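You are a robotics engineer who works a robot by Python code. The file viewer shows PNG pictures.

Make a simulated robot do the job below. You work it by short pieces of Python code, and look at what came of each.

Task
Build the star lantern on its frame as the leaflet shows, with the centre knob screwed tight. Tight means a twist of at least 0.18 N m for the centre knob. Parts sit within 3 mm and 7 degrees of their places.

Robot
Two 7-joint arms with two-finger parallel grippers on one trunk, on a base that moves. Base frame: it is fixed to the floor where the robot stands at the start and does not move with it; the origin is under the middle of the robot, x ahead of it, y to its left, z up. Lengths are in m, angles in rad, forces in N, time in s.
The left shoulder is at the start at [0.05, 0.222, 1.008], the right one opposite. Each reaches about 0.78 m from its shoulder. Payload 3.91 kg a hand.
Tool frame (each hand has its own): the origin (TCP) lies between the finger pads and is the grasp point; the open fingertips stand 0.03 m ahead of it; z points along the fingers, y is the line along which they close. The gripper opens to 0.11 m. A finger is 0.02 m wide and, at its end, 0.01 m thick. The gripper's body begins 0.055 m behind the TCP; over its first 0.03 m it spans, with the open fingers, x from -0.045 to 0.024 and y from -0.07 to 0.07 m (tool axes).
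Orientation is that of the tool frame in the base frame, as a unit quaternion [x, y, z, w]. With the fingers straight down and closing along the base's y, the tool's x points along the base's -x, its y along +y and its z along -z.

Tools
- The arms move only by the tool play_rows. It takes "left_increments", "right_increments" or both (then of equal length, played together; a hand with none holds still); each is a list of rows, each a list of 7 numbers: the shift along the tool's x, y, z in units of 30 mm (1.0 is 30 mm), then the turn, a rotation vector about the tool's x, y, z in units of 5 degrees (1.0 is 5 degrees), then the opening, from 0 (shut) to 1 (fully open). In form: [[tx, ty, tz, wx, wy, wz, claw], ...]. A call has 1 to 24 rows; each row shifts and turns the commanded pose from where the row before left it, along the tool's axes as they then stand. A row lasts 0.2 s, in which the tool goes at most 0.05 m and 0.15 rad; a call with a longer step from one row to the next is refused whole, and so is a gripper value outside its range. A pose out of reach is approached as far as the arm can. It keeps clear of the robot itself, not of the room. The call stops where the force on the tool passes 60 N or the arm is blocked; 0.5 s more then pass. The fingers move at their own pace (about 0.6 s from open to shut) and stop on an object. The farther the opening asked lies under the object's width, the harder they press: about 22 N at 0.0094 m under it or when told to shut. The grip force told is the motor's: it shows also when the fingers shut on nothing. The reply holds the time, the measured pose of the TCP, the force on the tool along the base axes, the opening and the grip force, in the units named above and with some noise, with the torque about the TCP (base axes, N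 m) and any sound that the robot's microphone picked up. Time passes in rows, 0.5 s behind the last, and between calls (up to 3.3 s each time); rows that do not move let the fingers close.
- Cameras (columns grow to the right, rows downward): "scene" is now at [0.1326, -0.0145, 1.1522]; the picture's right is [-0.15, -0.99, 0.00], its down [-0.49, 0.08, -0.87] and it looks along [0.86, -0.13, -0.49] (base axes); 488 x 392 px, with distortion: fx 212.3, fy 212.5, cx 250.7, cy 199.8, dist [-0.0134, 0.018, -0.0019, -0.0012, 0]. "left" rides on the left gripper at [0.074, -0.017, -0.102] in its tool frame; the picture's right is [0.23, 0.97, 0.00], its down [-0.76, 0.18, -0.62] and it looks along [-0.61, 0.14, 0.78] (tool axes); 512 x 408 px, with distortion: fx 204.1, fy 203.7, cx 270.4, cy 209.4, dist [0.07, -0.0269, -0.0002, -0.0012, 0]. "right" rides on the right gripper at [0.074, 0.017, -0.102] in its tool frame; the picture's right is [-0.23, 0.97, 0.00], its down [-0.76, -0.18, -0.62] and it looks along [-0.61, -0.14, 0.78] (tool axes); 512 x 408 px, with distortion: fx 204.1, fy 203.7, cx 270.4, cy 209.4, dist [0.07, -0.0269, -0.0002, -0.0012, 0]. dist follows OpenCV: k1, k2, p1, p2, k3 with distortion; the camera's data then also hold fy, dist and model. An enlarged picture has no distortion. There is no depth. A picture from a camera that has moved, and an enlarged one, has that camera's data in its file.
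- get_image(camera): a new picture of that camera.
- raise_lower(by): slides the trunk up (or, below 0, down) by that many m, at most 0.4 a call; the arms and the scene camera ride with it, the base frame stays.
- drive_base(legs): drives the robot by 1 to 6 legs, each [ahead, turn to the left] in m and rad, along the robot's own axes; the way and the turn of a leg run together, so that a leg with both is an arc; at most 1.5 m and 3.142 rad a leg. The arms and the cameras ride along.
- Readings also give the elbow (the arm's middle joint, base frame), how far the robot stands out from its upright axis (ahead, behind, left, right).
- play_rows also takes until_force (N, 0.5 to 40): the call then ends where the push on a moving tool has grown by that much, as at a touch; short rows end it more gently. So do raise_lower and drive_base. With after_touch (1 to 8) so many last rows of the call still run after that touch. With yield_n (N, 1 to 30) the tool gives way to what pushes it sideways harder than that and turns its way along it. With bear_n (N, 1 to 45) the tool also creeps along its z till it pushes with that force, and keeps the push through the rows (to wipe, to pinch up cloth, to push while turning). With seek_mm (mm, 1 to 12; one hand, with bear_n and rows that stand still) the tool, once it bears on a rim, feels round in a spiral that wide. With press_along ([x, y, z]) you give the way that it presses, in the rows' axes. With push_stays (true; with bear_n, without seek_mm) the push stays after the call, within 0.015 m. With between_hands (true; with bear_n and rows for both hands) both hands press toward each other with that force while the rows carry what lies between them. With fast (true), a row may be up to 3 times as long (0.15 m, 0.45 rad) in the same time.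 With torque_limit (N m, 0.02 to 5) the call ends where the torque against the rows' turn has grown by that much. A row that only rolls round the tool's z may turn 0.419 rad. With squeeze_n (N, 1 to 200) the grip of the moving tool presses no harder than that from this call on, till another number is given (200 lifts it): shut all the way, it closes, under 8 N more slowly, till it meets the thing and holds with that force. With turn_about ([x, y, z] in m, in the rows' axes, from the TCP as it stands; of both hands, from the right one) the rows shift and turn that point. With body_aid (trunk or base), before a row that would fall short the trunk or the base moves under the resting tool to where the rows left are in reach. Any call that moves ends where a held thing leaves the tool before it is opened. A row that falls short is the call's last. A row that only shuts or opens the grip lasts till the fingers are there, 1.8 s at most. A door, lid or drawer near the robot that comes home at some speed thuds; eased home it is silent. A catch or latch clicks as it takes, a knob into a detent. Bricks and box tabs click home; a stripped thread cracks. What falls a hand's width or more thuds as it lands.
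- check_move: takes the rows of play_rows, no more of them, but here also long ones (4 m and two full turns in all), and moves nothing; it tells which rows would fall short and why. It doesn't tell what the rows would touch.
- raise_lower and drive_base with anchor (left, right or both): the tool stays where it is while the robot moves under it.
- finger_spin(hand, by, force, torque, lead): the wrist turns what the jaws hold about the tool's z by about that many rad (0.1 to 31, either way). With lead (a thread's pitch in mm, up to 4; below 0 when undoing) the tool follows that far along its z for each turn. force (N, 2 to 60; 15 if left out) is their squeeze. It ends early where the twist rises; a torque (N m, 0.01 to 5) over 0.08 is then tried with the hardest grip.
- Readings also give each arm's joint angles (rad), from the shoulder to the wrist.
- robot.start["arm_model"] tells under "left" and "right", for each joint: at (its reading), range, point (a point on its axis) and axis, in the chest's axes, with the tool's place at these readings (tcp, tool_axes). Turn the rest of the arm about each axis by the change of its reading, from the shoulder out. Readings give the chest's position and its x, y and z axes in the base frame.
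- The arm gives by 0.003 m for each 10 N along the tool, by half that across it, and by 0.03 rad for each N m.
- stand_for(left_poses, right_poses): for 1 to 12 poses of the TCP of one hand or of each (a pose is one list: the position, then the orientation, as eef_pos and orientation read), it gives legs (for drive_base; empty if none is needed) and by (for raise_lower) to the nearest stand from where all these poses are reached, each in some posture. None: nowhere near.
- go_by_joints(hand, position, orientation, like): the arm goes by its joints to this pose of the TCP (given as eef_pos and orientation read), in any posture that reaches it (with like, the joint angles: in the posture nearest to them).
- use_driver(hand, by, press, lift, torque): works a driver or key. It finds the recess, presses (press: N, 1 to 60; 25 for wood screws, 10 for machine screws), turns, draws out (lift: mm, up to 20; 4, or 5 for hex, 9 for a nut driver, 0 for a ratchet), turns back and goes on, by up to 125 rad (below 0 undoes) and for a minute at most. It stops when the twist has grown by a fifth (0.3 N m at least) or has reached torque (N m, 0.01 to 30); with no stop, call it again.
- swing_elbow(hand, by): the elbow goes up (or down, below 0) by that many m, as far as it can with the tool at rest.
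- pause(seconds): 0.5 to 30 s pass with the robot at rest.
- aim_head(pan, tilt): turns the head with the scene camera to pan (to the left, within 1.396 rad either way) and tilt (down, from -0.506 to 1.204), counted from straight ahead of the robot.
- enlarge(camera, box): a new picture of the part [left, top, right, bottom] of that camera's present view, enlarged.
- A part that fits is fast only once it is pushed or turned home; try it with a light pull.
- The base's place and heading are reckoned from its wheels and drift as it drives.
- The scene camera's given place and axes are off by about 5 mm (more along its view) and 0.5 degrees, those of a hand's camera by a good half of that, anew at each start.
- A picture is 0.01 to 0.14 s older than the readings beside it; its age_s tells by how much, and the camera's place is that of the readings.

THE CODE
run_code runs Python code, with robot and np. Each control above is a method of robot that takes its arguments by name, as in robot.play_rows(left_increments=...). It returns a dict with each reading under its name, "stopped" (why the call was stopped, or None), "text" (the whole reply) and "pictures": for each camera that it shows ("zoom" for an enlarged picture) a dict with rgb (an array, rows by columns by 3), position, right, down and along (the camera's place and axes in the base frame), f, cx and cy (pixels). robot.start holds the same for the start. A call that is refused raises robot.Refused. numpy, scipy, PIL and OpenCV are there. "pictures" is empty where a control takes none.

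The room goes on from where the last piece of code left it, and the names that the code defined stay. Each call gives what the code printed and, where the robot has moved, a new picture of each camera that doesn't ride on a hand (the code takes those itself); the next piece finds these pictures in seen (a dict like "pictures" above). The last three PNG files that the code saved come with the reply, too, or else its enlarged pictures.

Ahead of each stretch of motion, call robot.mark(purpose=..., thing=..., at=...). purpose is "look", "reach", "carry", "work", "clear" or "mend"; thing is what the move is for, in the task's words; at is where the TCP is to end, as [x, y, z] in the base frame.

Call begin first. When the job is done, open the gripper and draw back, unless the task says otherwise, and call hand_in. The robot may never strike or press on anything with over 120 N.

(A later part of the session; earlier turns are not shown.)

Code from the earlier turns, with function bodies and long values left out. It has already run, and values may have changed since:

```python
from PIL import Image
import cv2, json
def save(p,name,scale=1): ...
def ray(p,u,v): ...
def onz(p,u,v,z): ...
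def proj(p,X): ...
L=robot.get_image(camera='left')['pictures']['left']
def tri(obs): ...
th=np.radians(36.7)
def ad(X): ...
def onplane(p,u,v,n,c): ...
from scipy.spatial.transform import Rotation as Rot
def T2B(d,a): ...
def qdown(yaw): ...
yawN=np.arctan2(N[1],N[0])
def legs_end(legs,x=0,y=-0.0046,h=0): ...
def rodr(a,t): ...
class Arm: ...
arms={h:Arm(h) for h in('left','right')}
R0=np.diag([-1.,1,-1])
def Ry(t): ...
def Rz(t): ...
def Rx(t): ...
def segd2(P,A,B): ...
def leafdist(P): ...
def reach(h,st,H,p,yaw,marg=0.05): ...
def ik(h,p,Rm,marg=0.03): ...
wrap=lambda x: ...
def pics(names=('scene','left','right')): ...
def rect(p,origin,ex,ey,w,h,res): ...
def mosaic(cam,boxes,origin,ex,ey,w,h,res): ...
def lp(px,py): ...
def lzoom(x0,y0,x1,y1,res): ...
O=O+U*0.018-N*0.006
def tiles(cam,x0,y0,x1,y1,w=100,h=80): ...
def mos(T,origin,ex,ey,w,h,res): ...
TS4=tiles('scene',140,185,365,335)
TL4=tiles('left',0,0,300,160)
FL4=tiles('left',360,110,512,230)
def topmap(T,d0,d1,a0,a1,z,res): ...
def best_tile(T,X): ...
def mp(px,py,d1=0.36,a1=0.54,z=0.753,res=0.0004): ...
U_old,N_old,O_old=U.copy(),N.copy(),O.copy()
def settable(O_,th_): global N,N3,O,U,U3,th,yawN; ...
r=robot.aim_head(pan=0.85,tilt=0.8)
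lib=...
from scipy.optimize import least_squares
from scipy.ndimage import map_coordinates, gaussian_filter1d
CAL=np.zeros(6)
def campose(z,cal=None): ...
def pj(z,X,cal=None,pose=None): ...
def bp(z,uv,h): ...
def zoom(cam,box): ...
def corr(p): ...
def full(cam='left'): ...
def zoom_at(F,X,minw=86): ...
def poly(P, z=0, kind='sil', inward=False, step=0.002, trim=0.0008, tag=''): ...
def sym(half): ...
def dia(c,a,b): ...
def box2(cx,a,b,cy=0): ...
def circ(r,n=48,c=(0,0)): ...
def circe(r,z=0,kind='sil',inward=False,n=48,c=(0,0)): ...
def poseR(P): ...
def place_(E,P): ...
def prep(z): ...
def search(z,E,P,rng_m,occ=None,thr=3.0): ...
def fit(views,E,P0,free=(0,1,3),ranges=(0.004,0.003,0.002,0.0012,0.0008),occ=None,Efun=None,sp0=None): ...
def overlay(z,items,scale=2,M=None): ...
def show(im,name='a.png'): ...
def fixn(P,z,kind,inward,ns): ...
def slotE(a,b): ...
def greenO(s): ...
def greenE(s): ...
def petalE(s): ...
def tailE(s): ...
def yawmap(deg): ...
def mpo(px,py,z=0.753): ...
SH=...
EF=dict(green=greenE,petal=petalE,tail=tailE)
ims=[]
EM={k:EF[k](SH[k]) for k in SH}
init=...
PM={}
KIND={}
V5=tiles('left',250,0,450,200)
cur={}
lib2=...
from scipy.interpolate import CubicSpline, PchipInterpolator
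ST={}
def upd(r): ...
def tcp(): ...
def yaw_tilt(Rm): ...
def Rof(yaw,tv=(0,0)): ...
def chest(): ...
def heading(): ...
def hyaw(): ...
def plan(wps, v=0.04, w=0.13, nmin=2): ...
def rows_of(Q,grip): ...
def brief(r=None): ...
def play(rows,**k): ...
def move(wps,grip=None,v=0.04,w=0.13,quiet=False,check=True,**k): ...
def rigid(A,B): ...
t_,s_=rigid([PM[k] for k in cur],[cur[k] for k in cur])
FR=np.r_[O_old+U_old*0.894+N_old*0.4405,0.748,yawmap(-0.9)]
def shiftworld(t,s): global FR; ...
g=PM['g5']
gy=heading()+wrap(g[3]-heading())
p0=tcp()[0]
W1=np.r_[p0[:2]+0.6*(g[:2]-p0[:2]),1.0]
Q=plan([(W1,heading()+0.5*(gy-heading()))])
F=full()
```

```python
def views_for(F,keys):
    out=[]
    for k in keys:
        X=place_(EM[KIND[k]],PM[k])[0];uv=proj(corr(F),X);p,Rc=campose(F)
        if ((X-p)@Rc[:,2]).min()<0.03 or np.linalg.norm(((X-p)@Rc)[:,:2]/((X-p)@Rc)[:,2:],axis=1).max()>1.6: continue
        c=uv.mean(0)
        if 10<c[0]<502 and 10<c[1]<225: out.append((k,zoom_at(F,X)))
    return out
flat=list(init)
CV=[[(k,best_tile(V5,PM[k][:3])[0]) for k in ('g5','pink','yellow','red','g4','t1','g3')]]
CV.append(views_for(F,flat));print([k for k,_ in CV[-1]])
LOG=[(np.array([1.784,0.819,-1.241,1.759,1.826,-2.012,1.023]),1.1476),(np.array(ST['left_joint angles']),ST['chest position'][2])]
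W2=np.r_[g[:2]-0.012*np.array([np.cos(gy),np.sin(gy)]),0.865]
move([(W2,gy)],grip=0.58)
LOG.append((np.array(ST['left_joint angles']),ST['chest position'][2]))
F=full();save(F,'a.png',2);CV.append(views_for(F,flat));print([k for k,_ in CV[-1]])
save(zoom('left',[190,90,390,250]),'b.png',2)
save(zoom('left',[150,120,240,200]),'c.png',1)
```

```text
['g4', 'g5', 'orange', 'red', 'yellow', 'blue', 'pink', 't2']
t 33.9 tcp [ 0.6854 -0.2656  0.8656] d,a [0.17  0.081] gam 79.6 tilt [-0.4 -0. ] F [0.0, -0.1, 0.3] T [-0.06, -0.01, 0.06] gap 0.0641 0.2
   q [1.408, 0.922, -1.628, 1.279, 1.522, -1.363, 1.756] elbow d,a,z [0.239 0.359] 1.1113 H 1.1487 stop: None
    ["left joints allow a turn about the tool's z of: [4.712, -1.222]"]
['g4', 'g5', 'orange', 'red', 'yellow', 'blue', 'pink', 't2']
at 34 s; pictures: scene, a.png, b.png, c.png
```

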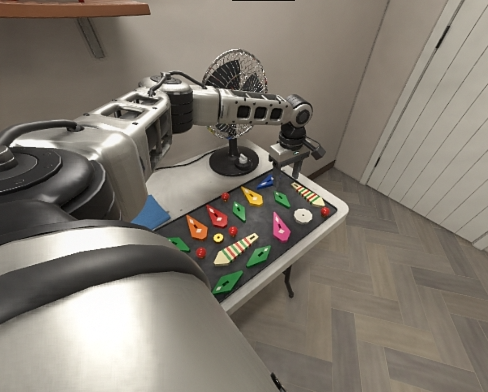

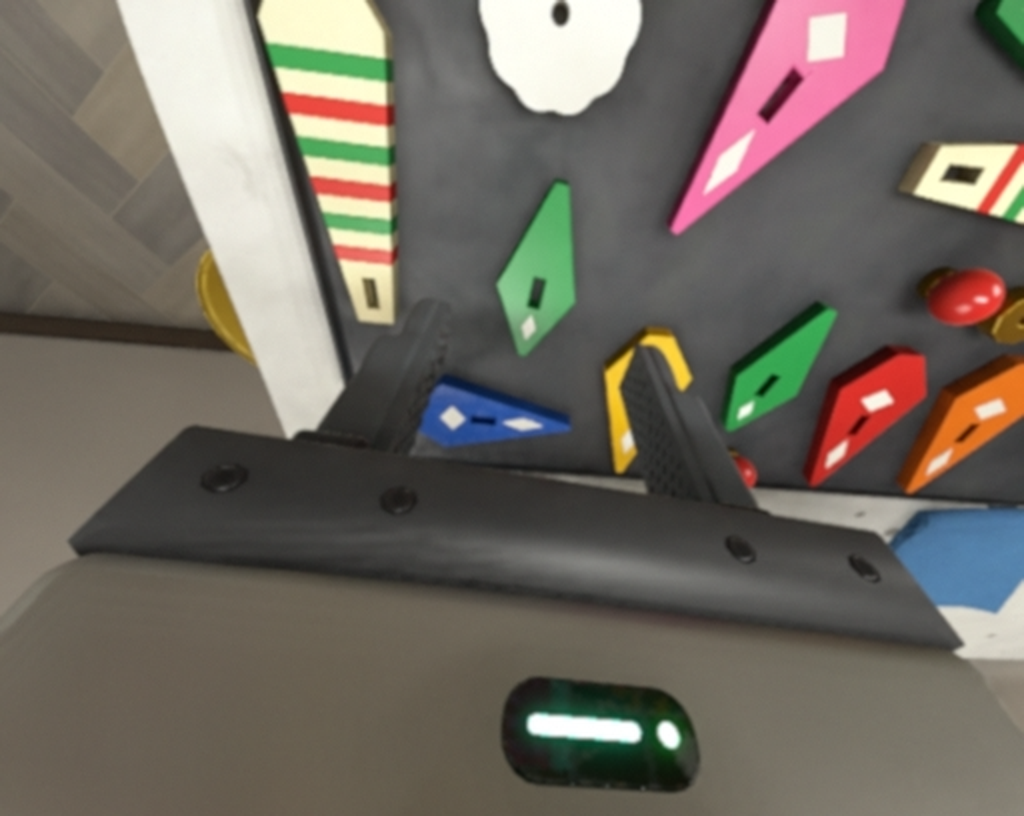

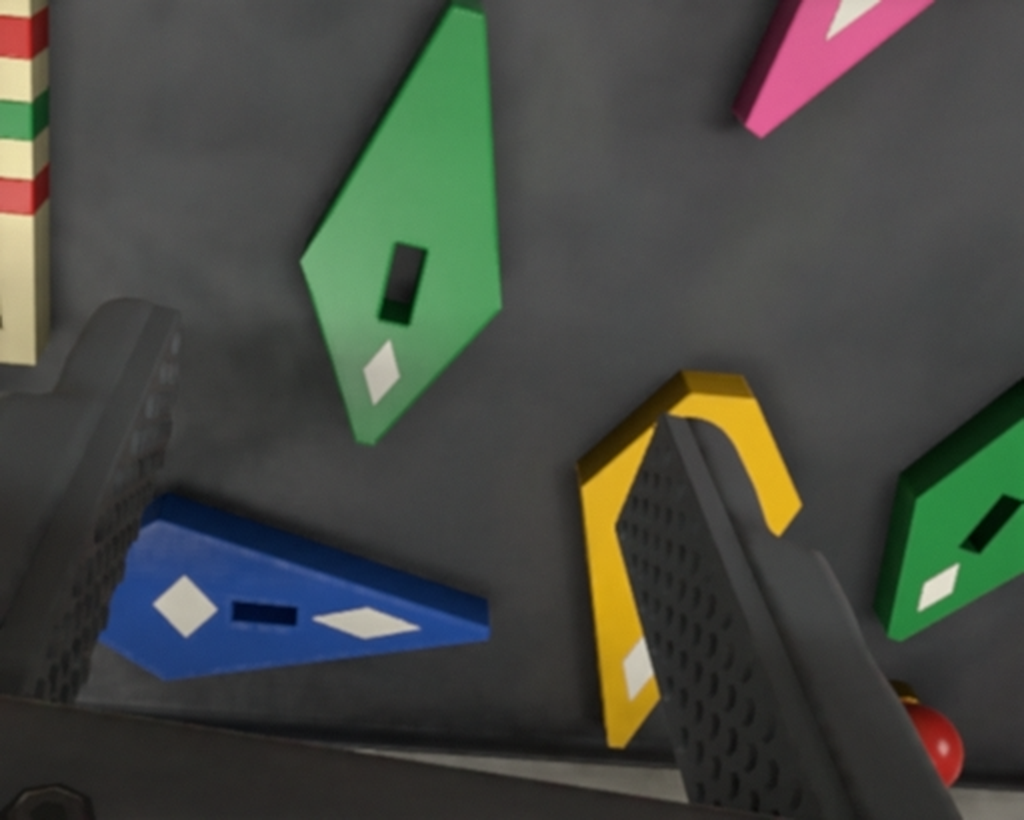

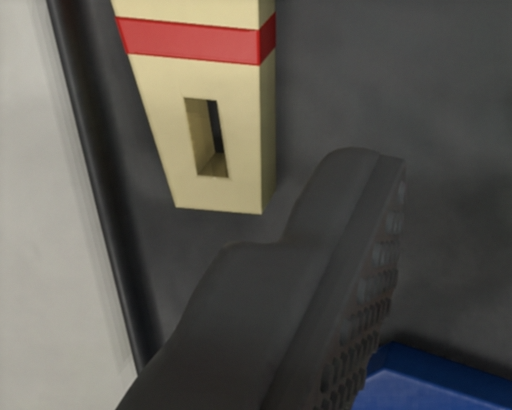

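```python
lib3=r'''
def toolpose(z):
    Rc=np.stack([z['right'],z['down'],z['along']],1);u_,_,v_=np.linalg.svd(Rc);Rc=u_@v_
    Rt=Rc@MR.T;return np.array(z['position'])-Rt@MT,Rt
def raybox(o,X,lo,hi):
    d=X-o;d=np.where(abs(d)<1e-9,1e-9,d);t0=(lo-o)/d;t1=(hi-o)/d
    a=np.minimum(t0,t1).max(1);b=np.maximum(t0,t1).min(1);return (a<b)&(a<0.995)&(b>0)
def occ_hand(z,X):
    p,Rt=toolpose(z);o=(campose(z)[0]-p)@Rt;Y=(X-p)@Rt;g=z.get('gap',0.11)/2;m=np.zeros(len(X),bool)
    for s in(1,-1):
        for lo,hi in (([-0.012,g-0.001,-0.06],[0.012,g+0.012,0.032]),([-0.013,g-0.001,-0.06],[0.013,g+0.02,0.006])):
            lo=np.array(lo);hi=np.array(hi)
            if s<0: lo[1],hi[1]=-hi[1],-lo[1]
            m|=raybox(o,Y,lo,hi)
    m|=raybox(o,Y,np.array([-0.03,-0.075,-0.09]),np.array([0.02,0.075,-0.052]))
    return m
def zoom(cam,box):
    z=robot.enlarge(camera=cam,box=[int(b) for b in box])['pictures']['zoom'];z['cam']=cam;z['gap']=ST.get('left_finger_gap',0.11);return z
'''
p,Rt=tcp();Rc=np.stack([F['right'],F['down'],F['along']],1);print(Rt.T@(F['position']-p));print(Rt.T@Rc)
Rc0=np.stack([L['right'],L['down'],L['along']],1);print(R0.T@Rc0,R0.T@(L['position']-np.array([0.413,0.2161,0.9969])))
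MT=np.array([0.074,-0.017,-0.102]);a_=-MT+np.array([0,0,0.0]);print(a_/np.linalg.norm(a_))
u_,_,v_=np.linalg.svd(Rt.T@Rc+R0.T@Rc0);MR=u_@v_;MT=(Rt.T@(F['position']-p)+R0.T@(L['position']-np.array([0.413,0.2161,0.9969])))/2
open('/tmp/lib3.py','w').write(lib3);exec(lib3)
for i,gp in enumerate((0.11,0.0773,0.0641)):
    for k,z in CV[i]: z['gap']=gp
OBS=[]
for i,vs in enumerate(CV):
    for k,z in vs:
        P,inf=fit([z],EM[KIND[k]],PM[k],ranges=(0.006,0.005,0.004,0.003,0.002,0.001),occ=occ_hand)
        P2,inf=fit([z],EM[KIND[k]],P,free=(0,1,2,3),ranges=(0.0015,0.001,0.0008),occ=occ_hand)
        print(i,k,((P-PM[k])*1000).round(1),P2[2].round(4),inf['n'],inf.get('tot'),inf['rms'])
        if inf['n']>50 and inf['rms']<0.2: OBS.append((i,k,z,inf['M'][0]))
```

```text
[ 0.0742 -0.0173 -0.102 ]
[[ 0.2297 -0.7612 -0.6065]
 [ 0.9733  0.1794  0.1436]
 [-0.0006 -0.6232  0.7821]]
[[ 0.2274 -0.7619 -0.6064]
 [ 0.9738  0.1784  0.1409]
 [ 0.0008 -0.6226  0.7826]] [ 0.0743 -0.0167 -0.1035]
[-0.582   0.1337  0.8022]
0 g5 [ 0.5  0.7  0.  -8.2] 0.7484 84 85 0.176
0 pink [ 0.6 -0.   0.  -1.2] 0.7523 132 132 0.04
0 yellow [ 0.2  0.3  0.  -1.5] 0.7538 129 129 0.088
0 red [-0.3 -0.6  0.  -4.4] 0.7518 132 132 0.06
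0 g4 [-0.2 -0.   0.  -3.9] 0.7472 81 81 0.138
0 t1 [ 0.4 -0.5  0.  -3.6] 0.7501 63 63 0.071
0 g3 [-1.2  0.1  0.  -8.5] 0.7504 82 82 0.062
1 g4 [-2.1  1.4  0.  -9.1] 0.7518 85 85 0.061
1 g5 [ -1.1   2.7   0.  -12.6] 0.7421 85 101 0.21
1 orange [-2.8  0.3  0.  -1.9] 0.7511 116 116 0.092
1 red [-2.5  0.8  0.  -3.4] 0.7515 116 116 0.084
1 yellow [-1.7  2.1  0.  -1.9] 0.7516 95 97 0.073
1 blue [-1.4  3.   0.  -3.9] 0.7517 119 119 0.084
1 pink [-1.1  1.6  0.  -1.7] 0.7523 160 161 0.066
1 t2 [-1.   2.8  0.  -3.1] 0.7537 70 70 0.032
2 g4 [ 0.   1.6  0.  -5.2] 0.7543 83 83 0.061
2 g5 [-0.5  2.3  0.  -9. ] 0.7534 94 101 0.136
2 orange [0.3 1.4 0.  2.7] 0.7534 101 101 0.084
2 red [0.2 1.5 0.  0.9] 0.7541 116 116 0.073
2 yellow [-0.   2.   0.   2.3] 0.7561 17 17 0.035
2 blue [-0.2  1.5  0.  -2.3] 0.7552 109 109 0.041
2 pink [-0.7  2.4  0.   3.6] 0.7536 112 112 0.039
2 t2 [-1.   1.9  0.  -1.7] 0.7552 73 73 0.09
at 34 s; pictures: none, as the robot has not moved
```

```python
for i in range(4):
    f=full();print(f['position'],f['along'],f['right'],f['age_s'])
q=np.array(ST['left_joint angles']);c,Rb=chest();pp,RR,_,_=arms['left'].fk(q);print('fk',c+Rb@pp,'tcp',tcp()[0],'cam->tool',toolpose(F)[0])
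print(Rot.from_matrix((Rb@RR)@tcp()[1].T).as_rotvec(),Rot.from_matrix(toolpose(F)[1]@tcp()[1].T).as_rotvec())
ims=[]
for i in (0,1,2):
    z=dict(CV[i])['g5'];P,inf=fit([z],EM['green'],PM['g5'],ranges=(0.006,0.004,0.002,0.001),occ=occ_hand)
    P,inf=fit([z],None,P,Efun=greenE,sp0=SH['green'],ranges=(0.001,0.001,0.0008),occ=occ_hand);print(inf['sp'],inf['rms'])
    ims.append(overlay(z,[(greenE(inf['sp']),P)],1.5))
show(np.hstack(ims[1:]))
```

```text
[ 0.6372 -0.2058  0.9672] [ 0.3958 -0.4872 -0.7785] [ 0.7731  0.6343 -0.0038] 0.05
[ 0.6372 -0.2058  0.9672] [ 0.3958 -0.4872 -0.7785] [ 0.7731  0.6343 -0.0038] 0.05
[ 0.6372 -0.2058  0.9672] [ 0.3958 -0.4872 -0.7785] [ 0.7731  0.6343 -0.0038] 0.05
[ 0.6372 -0.2058  0.9672] [ 0.3958 -0.4872 -0.7785] [ 0.7731  0.6343 -0.0038] 0.05
fk [ 0.6856 -0.2646  0.8658] tcp [ 0.6854 -0.2656  0.8656] cam->tool [ 0.6853 -0.2657  0.8649]
[ 0.     -0.001   0.0018] [ 0.0001 -0.0008  0.0012]
[ 37.9535   1.5012   0.1606  21.0403 -50.6378   3.199    8.5256   3.5408  20.3304   8.4894   3.9573] 0.059
[ 37.9005   1.6445  -0.1954  20.7628 -50.5218   2.8578   8.6394   3.6372  20.3443   8.1448   3.9638] 0.038
[ 38.3063   1.5302  -0.0662  21.3237 -50.6796   3.3247   8.5771   3.4105  20.5627   8.2441   4.0131] 0.046
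at 34 s; pictures: a.png
```

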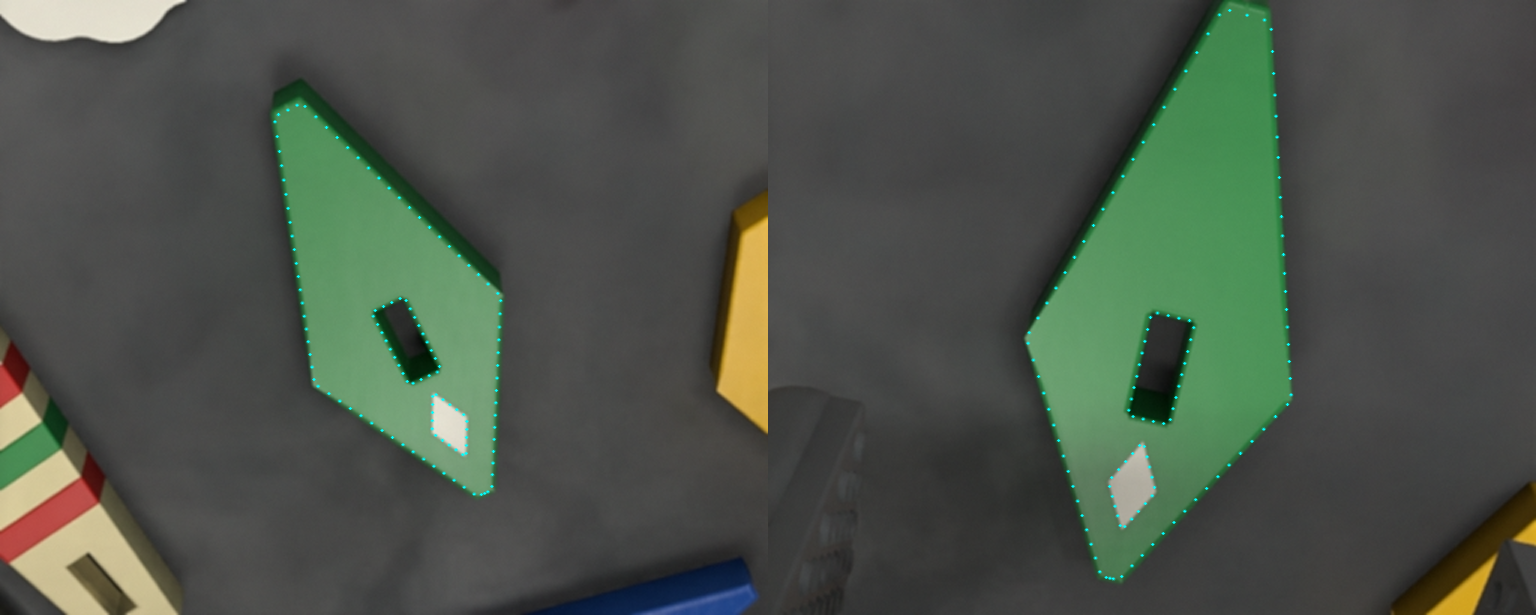

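```python
SH['green']=np.array([38.2,1.8,0,21.15,-50.6,3.15,8.5,3.42,20.3,8.4,4.05]);EM['green']=greenE(SH['green'])
def collect(CVs):
    OBS=[]
    for i,vs in enumerate(CVs):
        for k,z in vs:
            P,inf=fit([z],EM[KIND[k]],PM[k],ranges=(0.005,0.004,0.003,0.002,0.001),occ=occ_hand)
            P2,inf=fit([z],EM[KIND[k]],P,free=(0,1,2,3),ranges=(0.0015,0.001,0.0008),occ=occ_hand)
            if inf['n']>50 and inf['rms']<0.2: OBS.append((i,k,z,inf['M'][0]))
    return OBS
def BA(OBS,nv):
    keys=sorted({k for _,k,_,_ in OBS});kinds=['green','petal','tail']
    x0=np.r_[CAL,1.0,[0.753]*3,np.zeros(6*nv),np.concatenate([PM[k][[0,1,3]] for k in keys])]
    def res(x):
        o=[x[:3]/0.002,x[3:6]/0.0035];vn=x[10:10+6*nv].reshape(nv,6);o.append((vn/np.r_[[0.0005]*3,[0.001]*3]).ravel());pp=x[10+6*nv:].reshape(-1,3)
        for i,k,z,(idx,tg,n2) in OBS:
            p,Rc=campose(z,x[:6]);ps=(p+vn[i,:3],Rot.from_rotvec(vn[i,3:]).as_matrix()@Rc);a=pp[keys.index(k)]
            X=EM[KIND[k]][idx,:3]*x[6]@Rz(a[2]).T+[a[0],a[1],x[7+kinds.index(KIND[k])]];dep=(X-ps[0])@ps[1][:,2]
            e=((pj(z,X,pose=ps)-tg)*n2).sum(1)*dep/z['f']/0.0003
            o.append(np.sign(e)*np.sqrt(np.log1p(e**2)))
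        return np.concatenate(o)
    s=least_squares(res,x0,x_scale='jac');cov=np.linalg.pinv(s.jac.T@s.jac);sd=np.sqrt(np.diag(cov));x=s.x
    print('cal',x[:6]*1000,'sd',sd[:6]*1000);print('scale',x[6],sd[6],'z',x[7:10],sd[7:10]);print('viewnoise',x[10:10+6*nv].reshape(nv,6)*1000);print('rms',np.std(s.fun[6+6*nv:])*0.3)
    return x,keys
OBS=collect(CV);x,keys=BA(OBS,3)
```

```text
cal [-0.4783  2.0839  1.6496  2.7566  1.2121  2.9892] sd [0.7379 1.3692 1.6325 0.8029 2.143  2.6531]
scale 0.9907382706577054 0.002663791155728672 z [0.7562 0.7561 0.7564] [0.0022 0.0022 0.0022]
viewnoise [[-0.2747  0.0491 -0.5783  0.8805  0.5972  0.1377]
 [ 0.2675  0.0463  0.8154 -0.7293 -0.7772  0.9667]
 [ 0.0106 -0.0964 -0.2366  0.8104  0.0438 -1.2402]]
rms 0.09232877090440673
at 34 s; pictures: none, as the robot has not moved
```

```python
for k in SH: SH[k]=SH[k]*0.988
EM={k:EF[k](SH[k]) for k in SH};print(SH)
def apply_BA(x,keys,nv):
    global CAL
    CAL=x[:6].copy();pp=x[10+6*nv:].reshape(-1,3)
    for k,a in zip(keys,pp): PM[k]=np.array([a[0],a[1],x[7:10].mean(),a[2]])
apply_BA(x,keys,3)
for k in PM:
    if k not in keys: PM[k][2]=x[7]
# thickness: bottom edges of the faces turned to the camera
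for k in ('blue','g4','red','yellow'):
    z=dict(CV[2])[k];P,inf=fit([z],EM[KIND[k]],PM[k],free=(0,1,2,3),ranges=(0.002,0.001),occ=occ_hand)
    B=fixn(greenO(SH[KIND[k]]),0,'sil',0,[20]*6);B[:,6:9]*=-1
    for t0 in (0.010,0.012):
        Pb,inf=fit([z],B,P-[0,0,t0,0],free=(2,),ranges=(0.002,0.001),occ=occ_hand);print(k,((P[2]-Pb[2])*1000).round(2),inf['n'],inf['rms'])
g=PM['g5'];gy=heading()+wrap(g[3]-heading())
move([(np.r_[g[:2],0.792],gy)],grip=0.54,v=0.03)
F=full();CV.append(views_for(F,['g5','t2','blue','pink','g4']));print([k for k,_ in CV[-1]])
save(F,'a.png',2);save(zoom('left',[190,90,350,218]),'b.png',2)
```

```text
{'green': array([ 37.7416,   1.7784,   0.    ,  20.8962, -49.9928,   3.1122,   8.398 ,   3.379 ,  20.0564,   8.2992,   4.0014]), 'petal': array([ 57.9956,   1.976 , -25.935 ,  26.2314, -51.7218,   7.41  ,   8.2992,   3.3098,  26.014 ,  14.6718,   5.0092, -20.007 ,   8.1016,  10.1764]), 'tail': array([127.946 ,   2.964 ,  99.788 ,  22.0818, -16.1044,   9.0896,   8.2498,   3.2604])}
blue 12.05 19 0.041
blue 12.05 19 0.051
g4 12.32 34 0.131
g4 12.32 34 0.138
red 11.99 36 0.045
red 11.99 36 0.042
yellow 11.6 18 0.7
yellow 11.6 18 0.699
t 35.1 tcp [ 0.686  -0.2739  0.7921] d,a [0.177 0.077] gam 79.2 tilt [ 0.2 -0.1] F [-0.8, -0.7, -0.1] T [-0.02, 0.01, 0.0] gap 0.0588 0.0
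   q [1.276, 0.833, -1.656, 1.094, 1.532, -1.213, 1.658] elbow d,a,z [0.219 0.341] 1.0857 H 1.1491 stop: None
    ["left joints allow a turn about the tool's z of: [4.538, -1.222]"]
['g5']
at 35 s; pictures: scene, a.png, b.png
```

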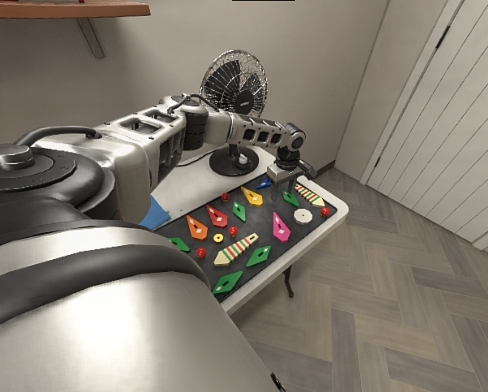

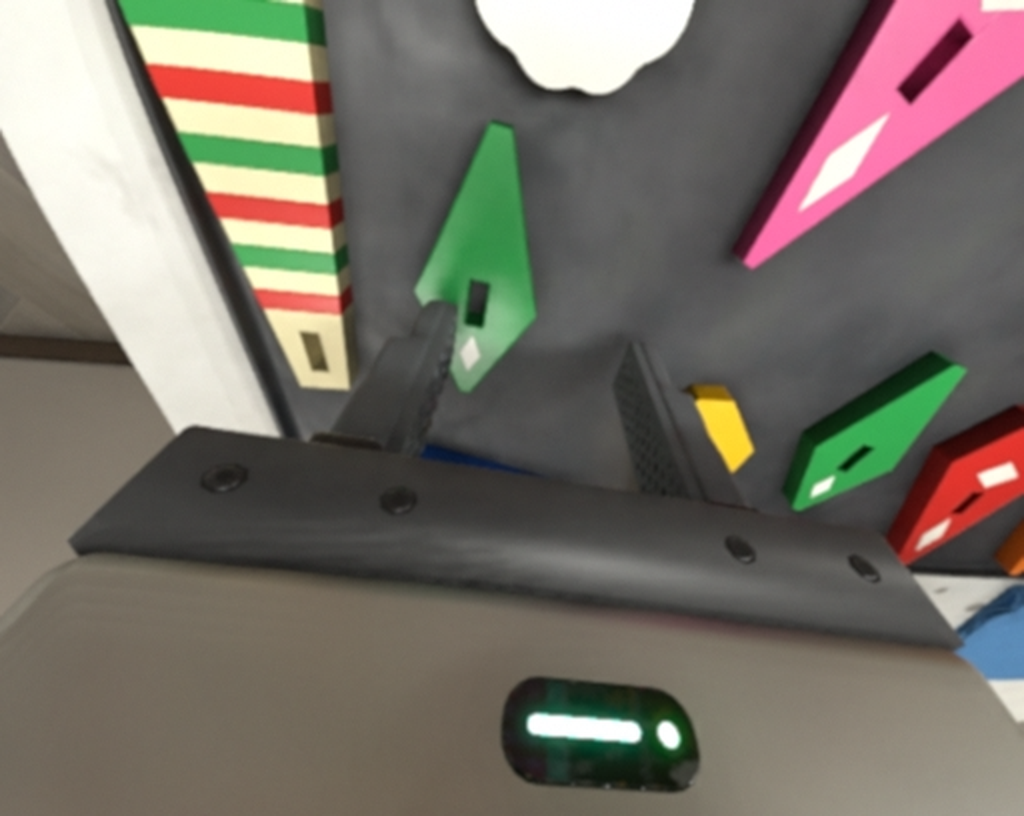

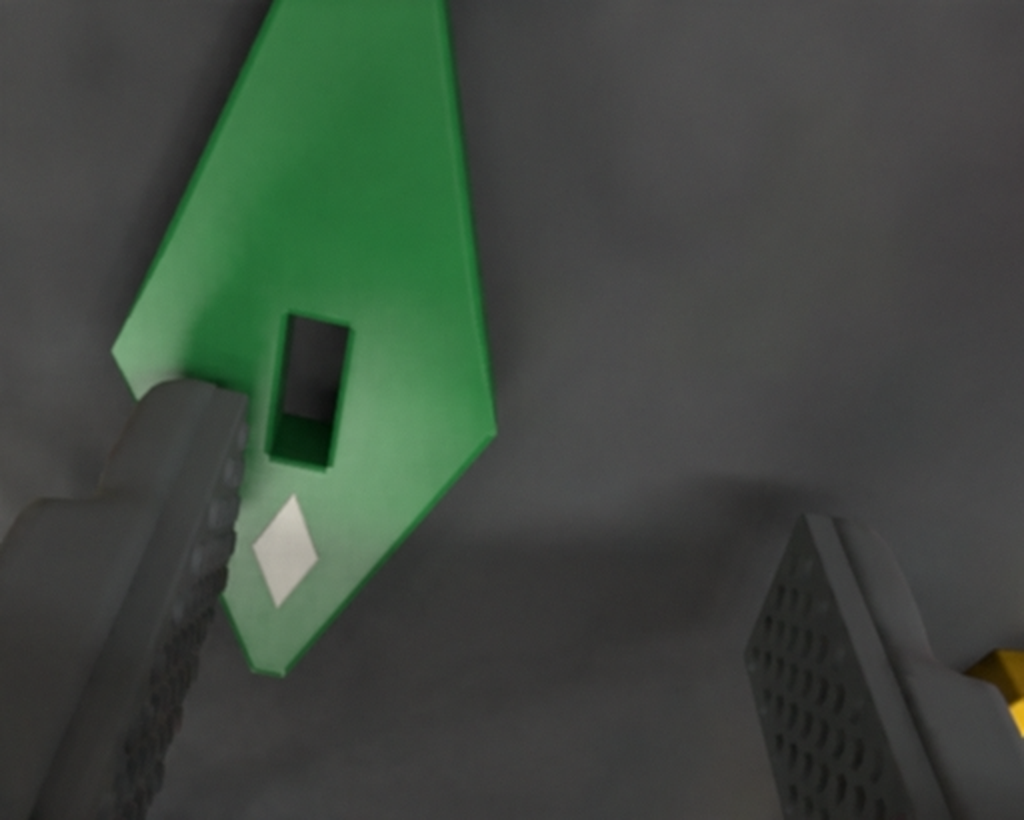

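```python
p,Rt=tcp();print(PM['g5'],p,toolpose(F)[0])
z=zoom('left',[190,90,350,218])
im=overlay(z,[(EM['green'],PM['g5'])])
for s in (1,-1):
  for xx in (-0.01,0.01):
    for zz in (0.03,0,-0.03):
      u,v=pj(z,p+Rt@[xx,s*0.0294,zz]);cv2.circle(im,(int(u*2),int(v*2)),5,(255,0,0),-1)
show(im)
s=zoom('scene',[255,150,335,215]);im=overlay(s,[(EM['green'],PM['g5'])])
for sg in (1,-1):
    u,v=pj(s,p+Rt@[0,sg*0.0294,0.03]);cv2.circle(im,(int(u*2),int(v*2)),5,(255,0,0),-1)
show(im,'b.png')
print(F['position'],F['age_s'],z['position'],z['age_s'])
```

```text
[ 0.6897 -0.2747  0.7563 -1.1258] [ 0.686  -0.2739  0.7921] [ 0.686  -0.2742  0.7902]
[ 0.6383 -0.215   0.8931] 0.045 [ 0.6383 -0.215   0.8931] 0.045
at 35 s; pictures: a.png, b.png
```

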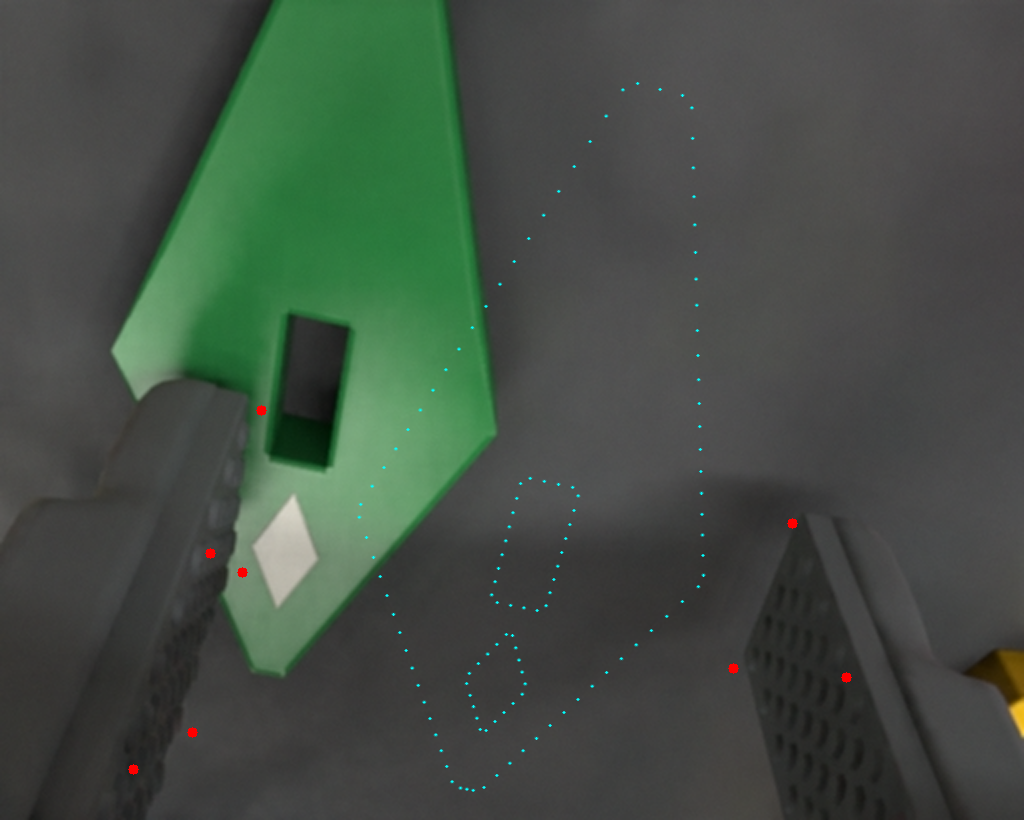

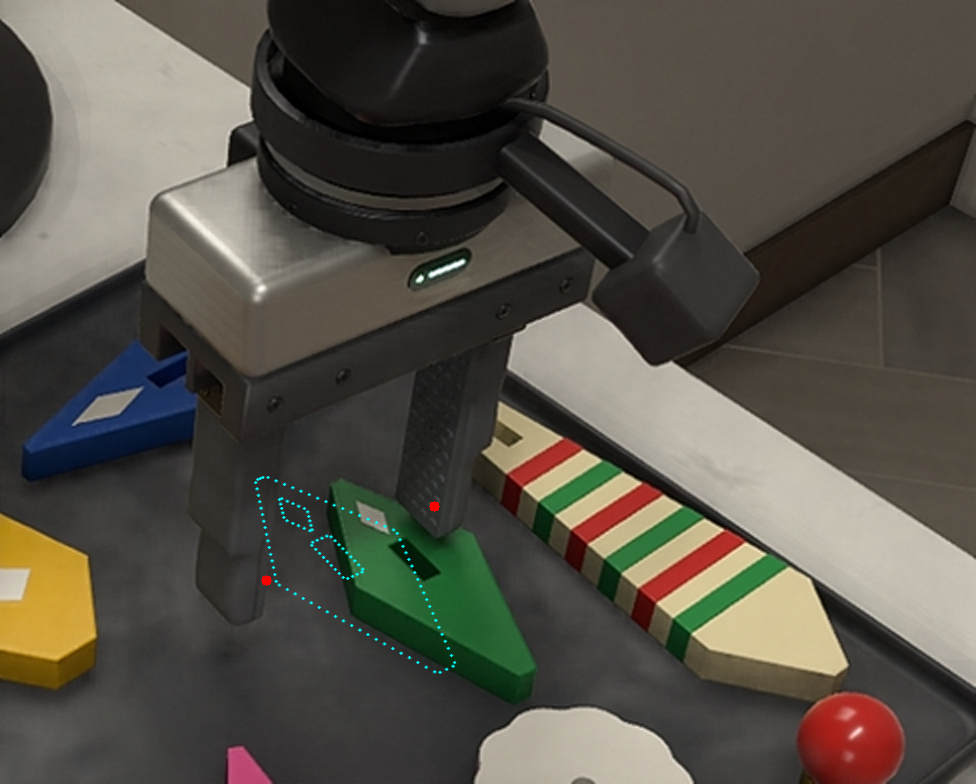

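```python
z=zoom('left',[170,50,330,210]);zz=zoom('left',[190,90,350,218])
a=bp(zz,(308/2,391/2),0.7563);b=bp(zz,(286/2,551/2),0.7563);P0=np.r_[a,np.arctan2(*(b-a)[1::-1])]
P,inf=fit([z,zz],EM['green'],P0,occ=occ_hand);print(P,P-PM['g5'],inf['n'],inf['rms'])
P2,inf=fit([z,zz],EM['green'],P,free=(0,1,2,3),ranges=(0.001,0.001),occ=occ_hand);print(P2,inf['n'],inf['rms'])
for k,bx in (('t2',[40,20,220,210]),('pink',[340,0,512,140]),('g4',[370,160,500,265])):
    z2_=zoom('left',bx);Pk,inf=fit([z2_],EM[KIND[k]],PM[k],occ=occ_hand);print(k,(Pk-PM[k])*1000,inf['n'],inf['rms'])
g5new=P
show(overlay(z,[(EM['green'],P)]))
print(ad(P),ad(PM['t2']),Rz(-P[3])@(PM['t2'][:3]-P[:3]))
```

```text
[ 0.6587 -0.2754  0.7563 -1.1259] [-0.0309 -0.0007  0.     -0.0001] 119 0.279
[ 0.6589 -0.2764  0.754  -1.1203] 132 0.201
t2 [-0.2059  1.6262  0.      1.1894] 60 0.077
pink [-1.2049  0.1549  0.      1.6395] 82 0.1
g4 [-2.2363  0.8177  0.      5.0143] 85 0.085
[0.054 0.163] [-0.007  0.188] [ 0.0341 -0.0558 -0.    ]
at 35 s; pictures: a.png
```

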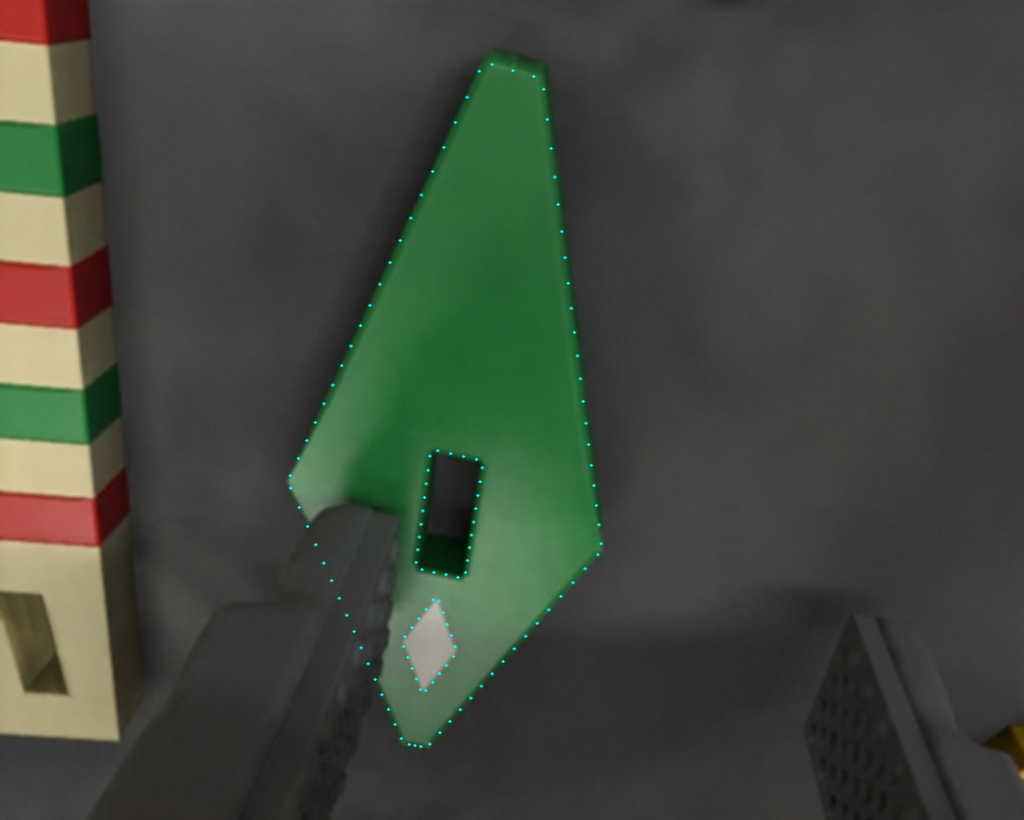

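```python
PM['g5']=g5new.copy()
lib4=r'''
RAD=dict(white=0.0292,purple=0.0208,knob=0.0145,b1=0.0135,b2=0.0135,b3=0.0135,b4=0.0135,b5=0.0135)
GONE=set()
def outline(k):
    P=PM[k];Q=greenO(SH[KIND[k]]) if k in KIND else circ(RAD[k],24)
    return Q@Rz(P[3])[:2,:2].T+P[:2]
def pdist(A,B):
    def dens(P): return np.concatenate([np.linspace(a,b,12) for a,b in zip(P,np.roll(P,-1,0))])
    Bc=(B*1000).astype('float32');return min(-cv2.pointPolygonTest(Bc,(float(x*1000),float(y*1000)),True) for x,y in dens(A))
def fingers(xy,yaw,gap,th_=0.0115):
    R_=Rz(yaw)[:2,:2];return [np.array([[-.01,s*gap/2],[.01,s*gap/2],[.01,s*(gap/2+th_)],[-.01,s*(gap/2+th_)]])@R_.T+xy for s in(1,-1)]
def clear(k,xy,yaw,gap):
    out={}
    for f in fingers(xy,yaw,gap):
        for j in PM:
            if j in GONE or np.linalg.norm(PM[j][:2]-xy)>0.2: continue
            d=pdist(f,outline(j))
            if d<15: out[j]=round(min(d,out.get(j,99)),1)
        Tc=(TRAY()*1000).astype('float32');d=min(cv2.pointPolygonTest(Tc,(float(x*1000),float(y*1000)),True) for x,y in f)
        if d<15: out['lip']=round(min(d,out.get('lip',99)),1)
    return out
def TRAY(): return np.array([T2B(*c) for c in TRAYC])
'''
open('/tmp/lib4.py','w').write(lib4);exec(lib4)
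# inner foot of the tray's lip, from the first map (in the first table frame), carried into the present one
def old2now(X):
    X=np.array(X)[:2];return Rz(t_)[:2,:2]@X+s_
TRAYC=[ad(old2now(mpo(*c)))[::-1] for c in ((168,98),(1426,118),(1412,824),(152,806))];print(TRAYC)
g=PM['g5'];gy=heading()+wrap(g[3]-heading())
for gp in (0.05,0.054,0.059): print(gp,clear('g5',g[:2],gy,gp))
```

```text
[array([0.312, 0.479]), array([ 0.313, -0.024]), array([ 0.031, -0.024]), array([0.028, 0.48 ])]
0.05 {'g5': 4.2, 't2': 9.3}
0.054 {'g5': 6.2, 't2': 7.3}
0.059 {'g5': 8.7, 't2': 4.8}
at 35 s; pictures: none, as the robot has not moved
```

```python
robot.mark(purpose='mend',thing='green leaf, which has shifted on the tray',at=[*g[:2],0.776])
move([(np.r_[g[:2],0.792],gy)],grip=0.495,v=0.02)
def inhand(kind,P0,box=(185,60,365,225),free=(0,1,3),ranges=(0.003,0.002,0.0012,0.0008),E=None):
    z=zoom('left',box);E=EM[kind] if E is None else E;P,inf=fit([z],E,P0,free=free,ranges=ranges,occ=occ_hand)
    p,Rt=toolpose(z);return z,P,inf,Rt.T@(P[:3]-p),np.degrees(wrap(P[3]-yaw_tilt(Rt)[0]))
z,P,inf,off,dy=inhand('green',g);print(off*1000,dy,inf['n'],inf['rms']);show(overlay(z,[(EM['green'],P)]))
if np.linalg.norm(off[:2])<0.003 and inf['n']>70:
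    p,Rt=tcp();d=Rt@np.r_[off[:2],0]
    robot.mark(purpose='reach',thing='green leaf',at=[*g[:2],0.776])
    move([(p+d+[0,0,-0.010],gy),(p+d+[0,0,-0.024],gy)],v=0.004,until_force=3)
    z,P,inf,off,dy=inhand('green',g,free=(0,1,2,3));print(P,off*1000,dy,inf['n'],inf['rms']);show(overlay(z,[(EM['green'],P)]),'b.png')
```

```text
t 36.1 tcp [ 0.6608 -0.2776  0.794 ] d,a [0.166 0.054] gam 79.2 tilt [ 0.3 -0.2] F [0.7, 0.5, 0.0] T [0.0, -0.02, 0.0] gap 0.054 0.0
   q [1.278, 0.735, -1.639, 0.962, 1.543, -1.236, 1.62] elbow d,a,z [0.201 0.322] 1.0805 H 1.1491 stop: None
    ["left joints allow a turn about the tool's z of: [4.538, -1.396]"]
[ 2.209  -0.4554 36.272 ] -0.3251270165199013 94 0.142
t 38.2 tcp [ 0.658  -0.2764  0.7746] d,a [0.164 0.052] gam 78.6 tilt [-0.3  0.2] F [-0.4, -0.1, 0.5] T [-0.02, 0.02, -0.02] gap 0.054 0.0
   q [1.237, 0.707, -1.632, 0.925, 1.529, -1.192, 1.606] elbow d,a,z [0.197 0.32 ] 1.0676 H 1.149 stop: stopped in row 8 (left hand): the force on the tool changed by as much as was asked; the commanded pose now lies on the row's line, as far along as the tool got
    ["left joints allow a turn about the tool's z of: [4.538, -1.396]", "stopped in row 8 (left hand): the force on the tool changed by as much as was asked; the commanded pose now lies on the row's line, as far along as the tool got"]
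[ 0.6585 -0.2769  0.757  -1.1299] [-0.9725  1.1769 16.8424] 0.19662719854081714 86 0.084
at 38 s; pictures: scene, a.png, b.png
```

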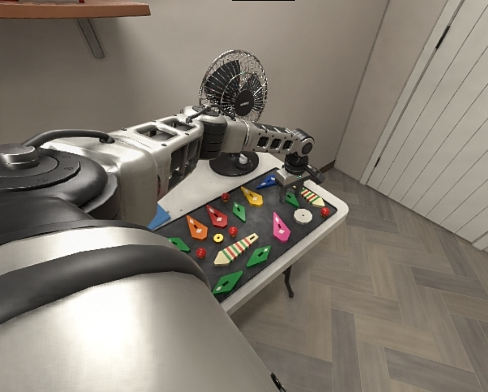

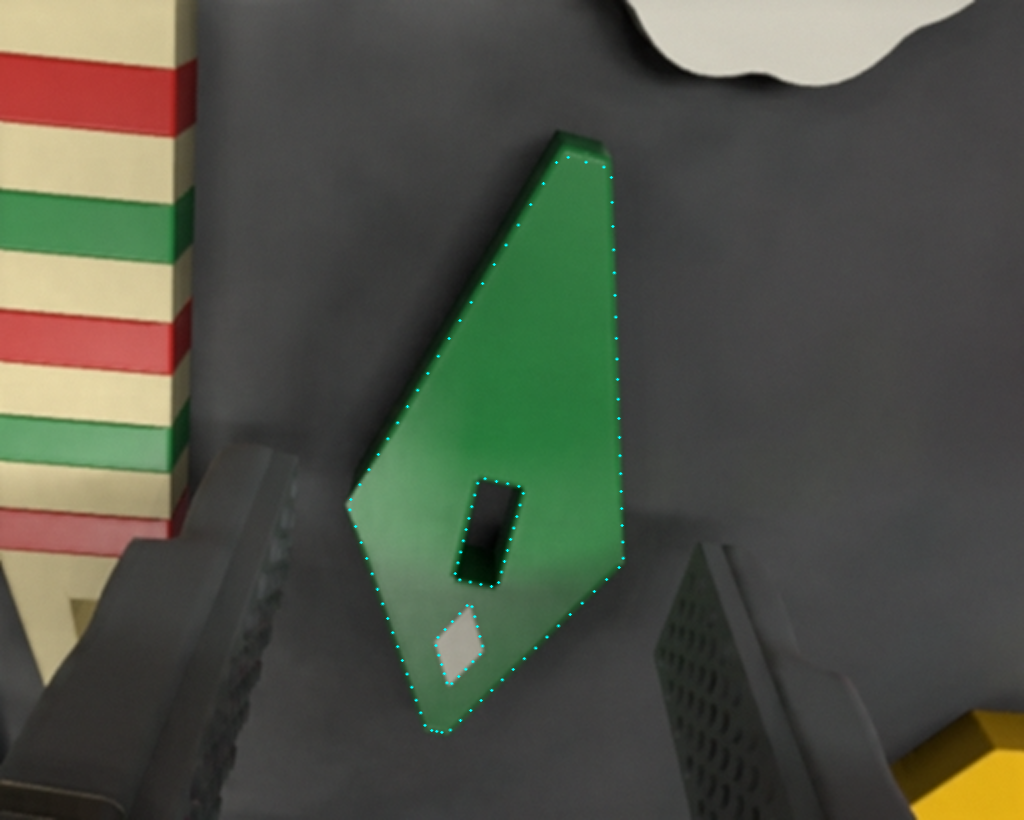

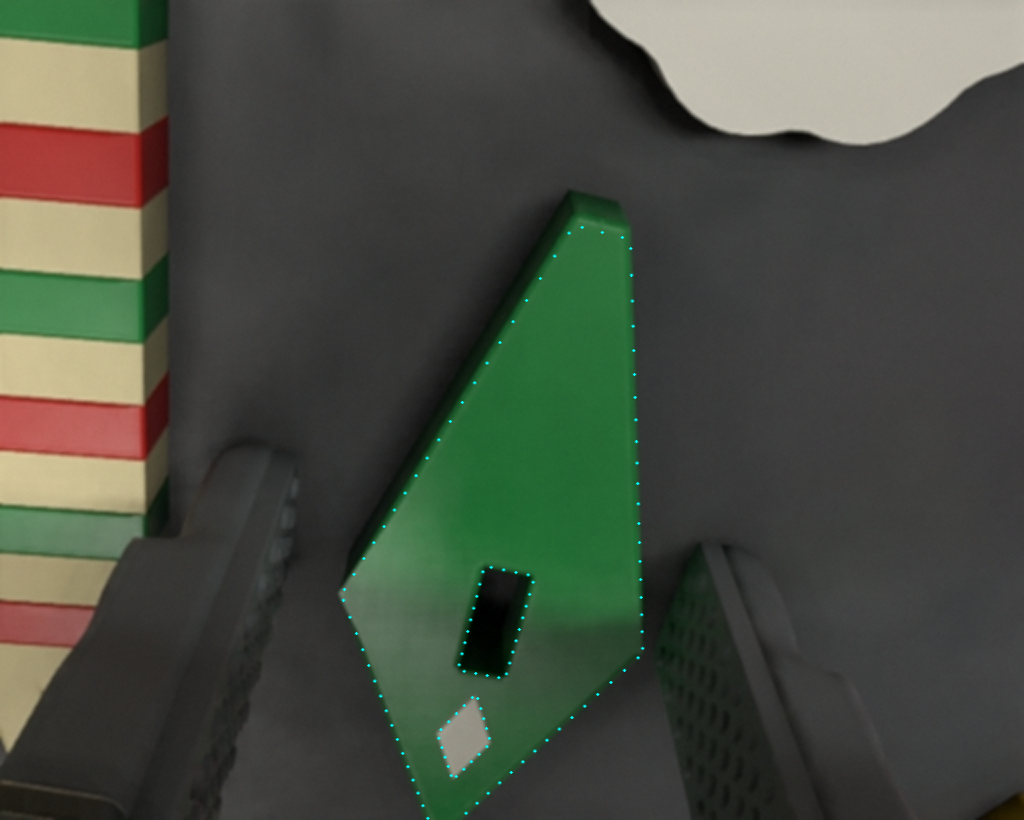

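```python
p,Rt=tcp()
rows=rows_of(plan([(p+[0,0,0.0025],gy)],v=0.003),0.495)+[[0,0,0,0,0,0,0.0]]
play(rows);ST['grip']=0.0;brief()
robot.mark(purpose='carry',thing='green leaf',at=[*FR[:2],0.79])
p,Rt=tcp();move([(p+[0,0,0.06],gy)],v=0.03)
p,Rt=tcp();z,P,inf,off,dy=inhand('green',np.r_[p+Rt@[-0.001,0,0.0195],gy],free=(0,1,2,3));print(off*1000,dy,inf['n'],inf['rms']);show(overlay(z,[(EM['green'],P)]))
GONE.add('g5')
A=arms['left']
def jac(q):
    p,R_,P,Ax=A.fk(q);return p,R_,np.vstack([np.cross(Ax,p-P).T,Ax.T])
def track(q,poses,wts=None,pull=0,qn=None):
    out=[];Wi=np.ones(7) if wts is None else 1/np.array(wts)
    for pt,Rt_ in poses:
        for it in range(4):
            p,R_,J=jac(q);e=np.r_[pt-p,Rot.from_matrix(Rt_@R_.T).as_rotvec()]
            w=Wi.copy()
            for rep in range(3):
                Jp=(J*w).T@np.linalg.inv((J*w)@J.T+1e-5*np.eye(6));dq=Jp@e
                hit=((q+dq>A.hi)&(dq>0))|((q+dq<A.lo)&(dq<0))
                if not hit.any(): break
                w[hit]=1e-6
            q=np.clip(q+np.clip(dq,-0.2,0.2),A.lo-0.01,A.hi+0.01)
        out.append((q.copy(),np.linalg.norm(A.fk(q)[0]-pt)))
    return out
QS=np.array([[1.784,0.819,-1.241,1.759,1.826,-2.012,1.023],[1.644,0.997,-1.545,1.604,1.62,-1.658,1.304],[1.408,0.922,-1.628,1.279,1.522,-1.363,1.756],[1.276,0.833,-1.656,1.094,1.532,-1.213,1.658],[1.278,0.735,-1.639,0.962,1.543,-1.236,1.62],[1.237,0.707,-1.632,0.925,1.529,-1.192,1.606],ST['left_joint angles']])
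from scipy.spatial.transform import Slerp
for a,b in zip(QS[:-1],QS[1:]):
    pa,Ra=A.fk(a)[:2];pb,Rb_=A.fk(b)[:2];sl=Slerp([0,1],Rot.from_matrix([Ra,Rb_]))
    o=track(a,[(pa+(pb-pa)*t,sl(t).as_matrix()) for t in np.linspace(0,1,15)]);print((o[-1][0]-b).round(3),'elbow err',(A.fk(o[-1][0])[2][3]-A.fk(b)[2][3]).round(3))
```

```text
t 40.3 tcp [ 0.6569 -0.2757  0.7755] d,a [0.162 0.052] gam 79.1 tilt [0.2 0.1] F [0.4, 0.5, -0.3] T [0.03, 0.02, -0.01] gap 0.0411 22.4
   q [1.239, 0.71, -1.628, 0.93, 1.532, -1.199, 1.613] elbow d,a,z [0.196 0.319] 1.072 H 1.1491 stop: None
    ["left joints allow a turn about the tool's z of: [4.538, -1.396]"]
t 41.6 tcp [ 0.6593 -0.2748  0.8373] d,a [0.163 0.054] gam 79.2 tilt [0.1 0.2] F [0.3, 0.6, -1.1] T [0.01, 0.01, 0.02] gap 0.0411 22.1
   q [1.339, 0.796, -1.593, 1.08, 1.518, -1.328, 1.672] elbow d,a,z [0.215 0.332] 1.0965 H 1.1491 stop: None
    ["left joints allow a turn about the tool's z of: [4.538, -1.222]"]
[-1.5376 -0.3443 17.9211] -0.5713874319664779 86 0.104
[-0.114 -0.007  0.158  0.    -0.06  -0.064  0.001] elbow err [ 0.002 -0.001 -0.017]
[-0.  0.  0.  0. -0. -0. -0.] elbow err [-0.  0. -0.]
[-0.004  0.     0.008  0.    -0.005 -0.003 -0.   ] elbow err [-0.     0.    -0.001]
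[ 0.004 -0.    -0.008 -0.     0.006  0.003  0.   ] elbow err [ 0.    -0.     0.001]
[ 0.005 -0.    -0.011 -0.     0.007  0.004  0.   ] elbow err [ 0.    -0.     0.001]
[ 0.014 -0.    -0.026 -0.     0.016  0.01   0.   ] elbow err [ 0.001 -0.     0.002]
at 42 s; pictures: scene, a.png
```

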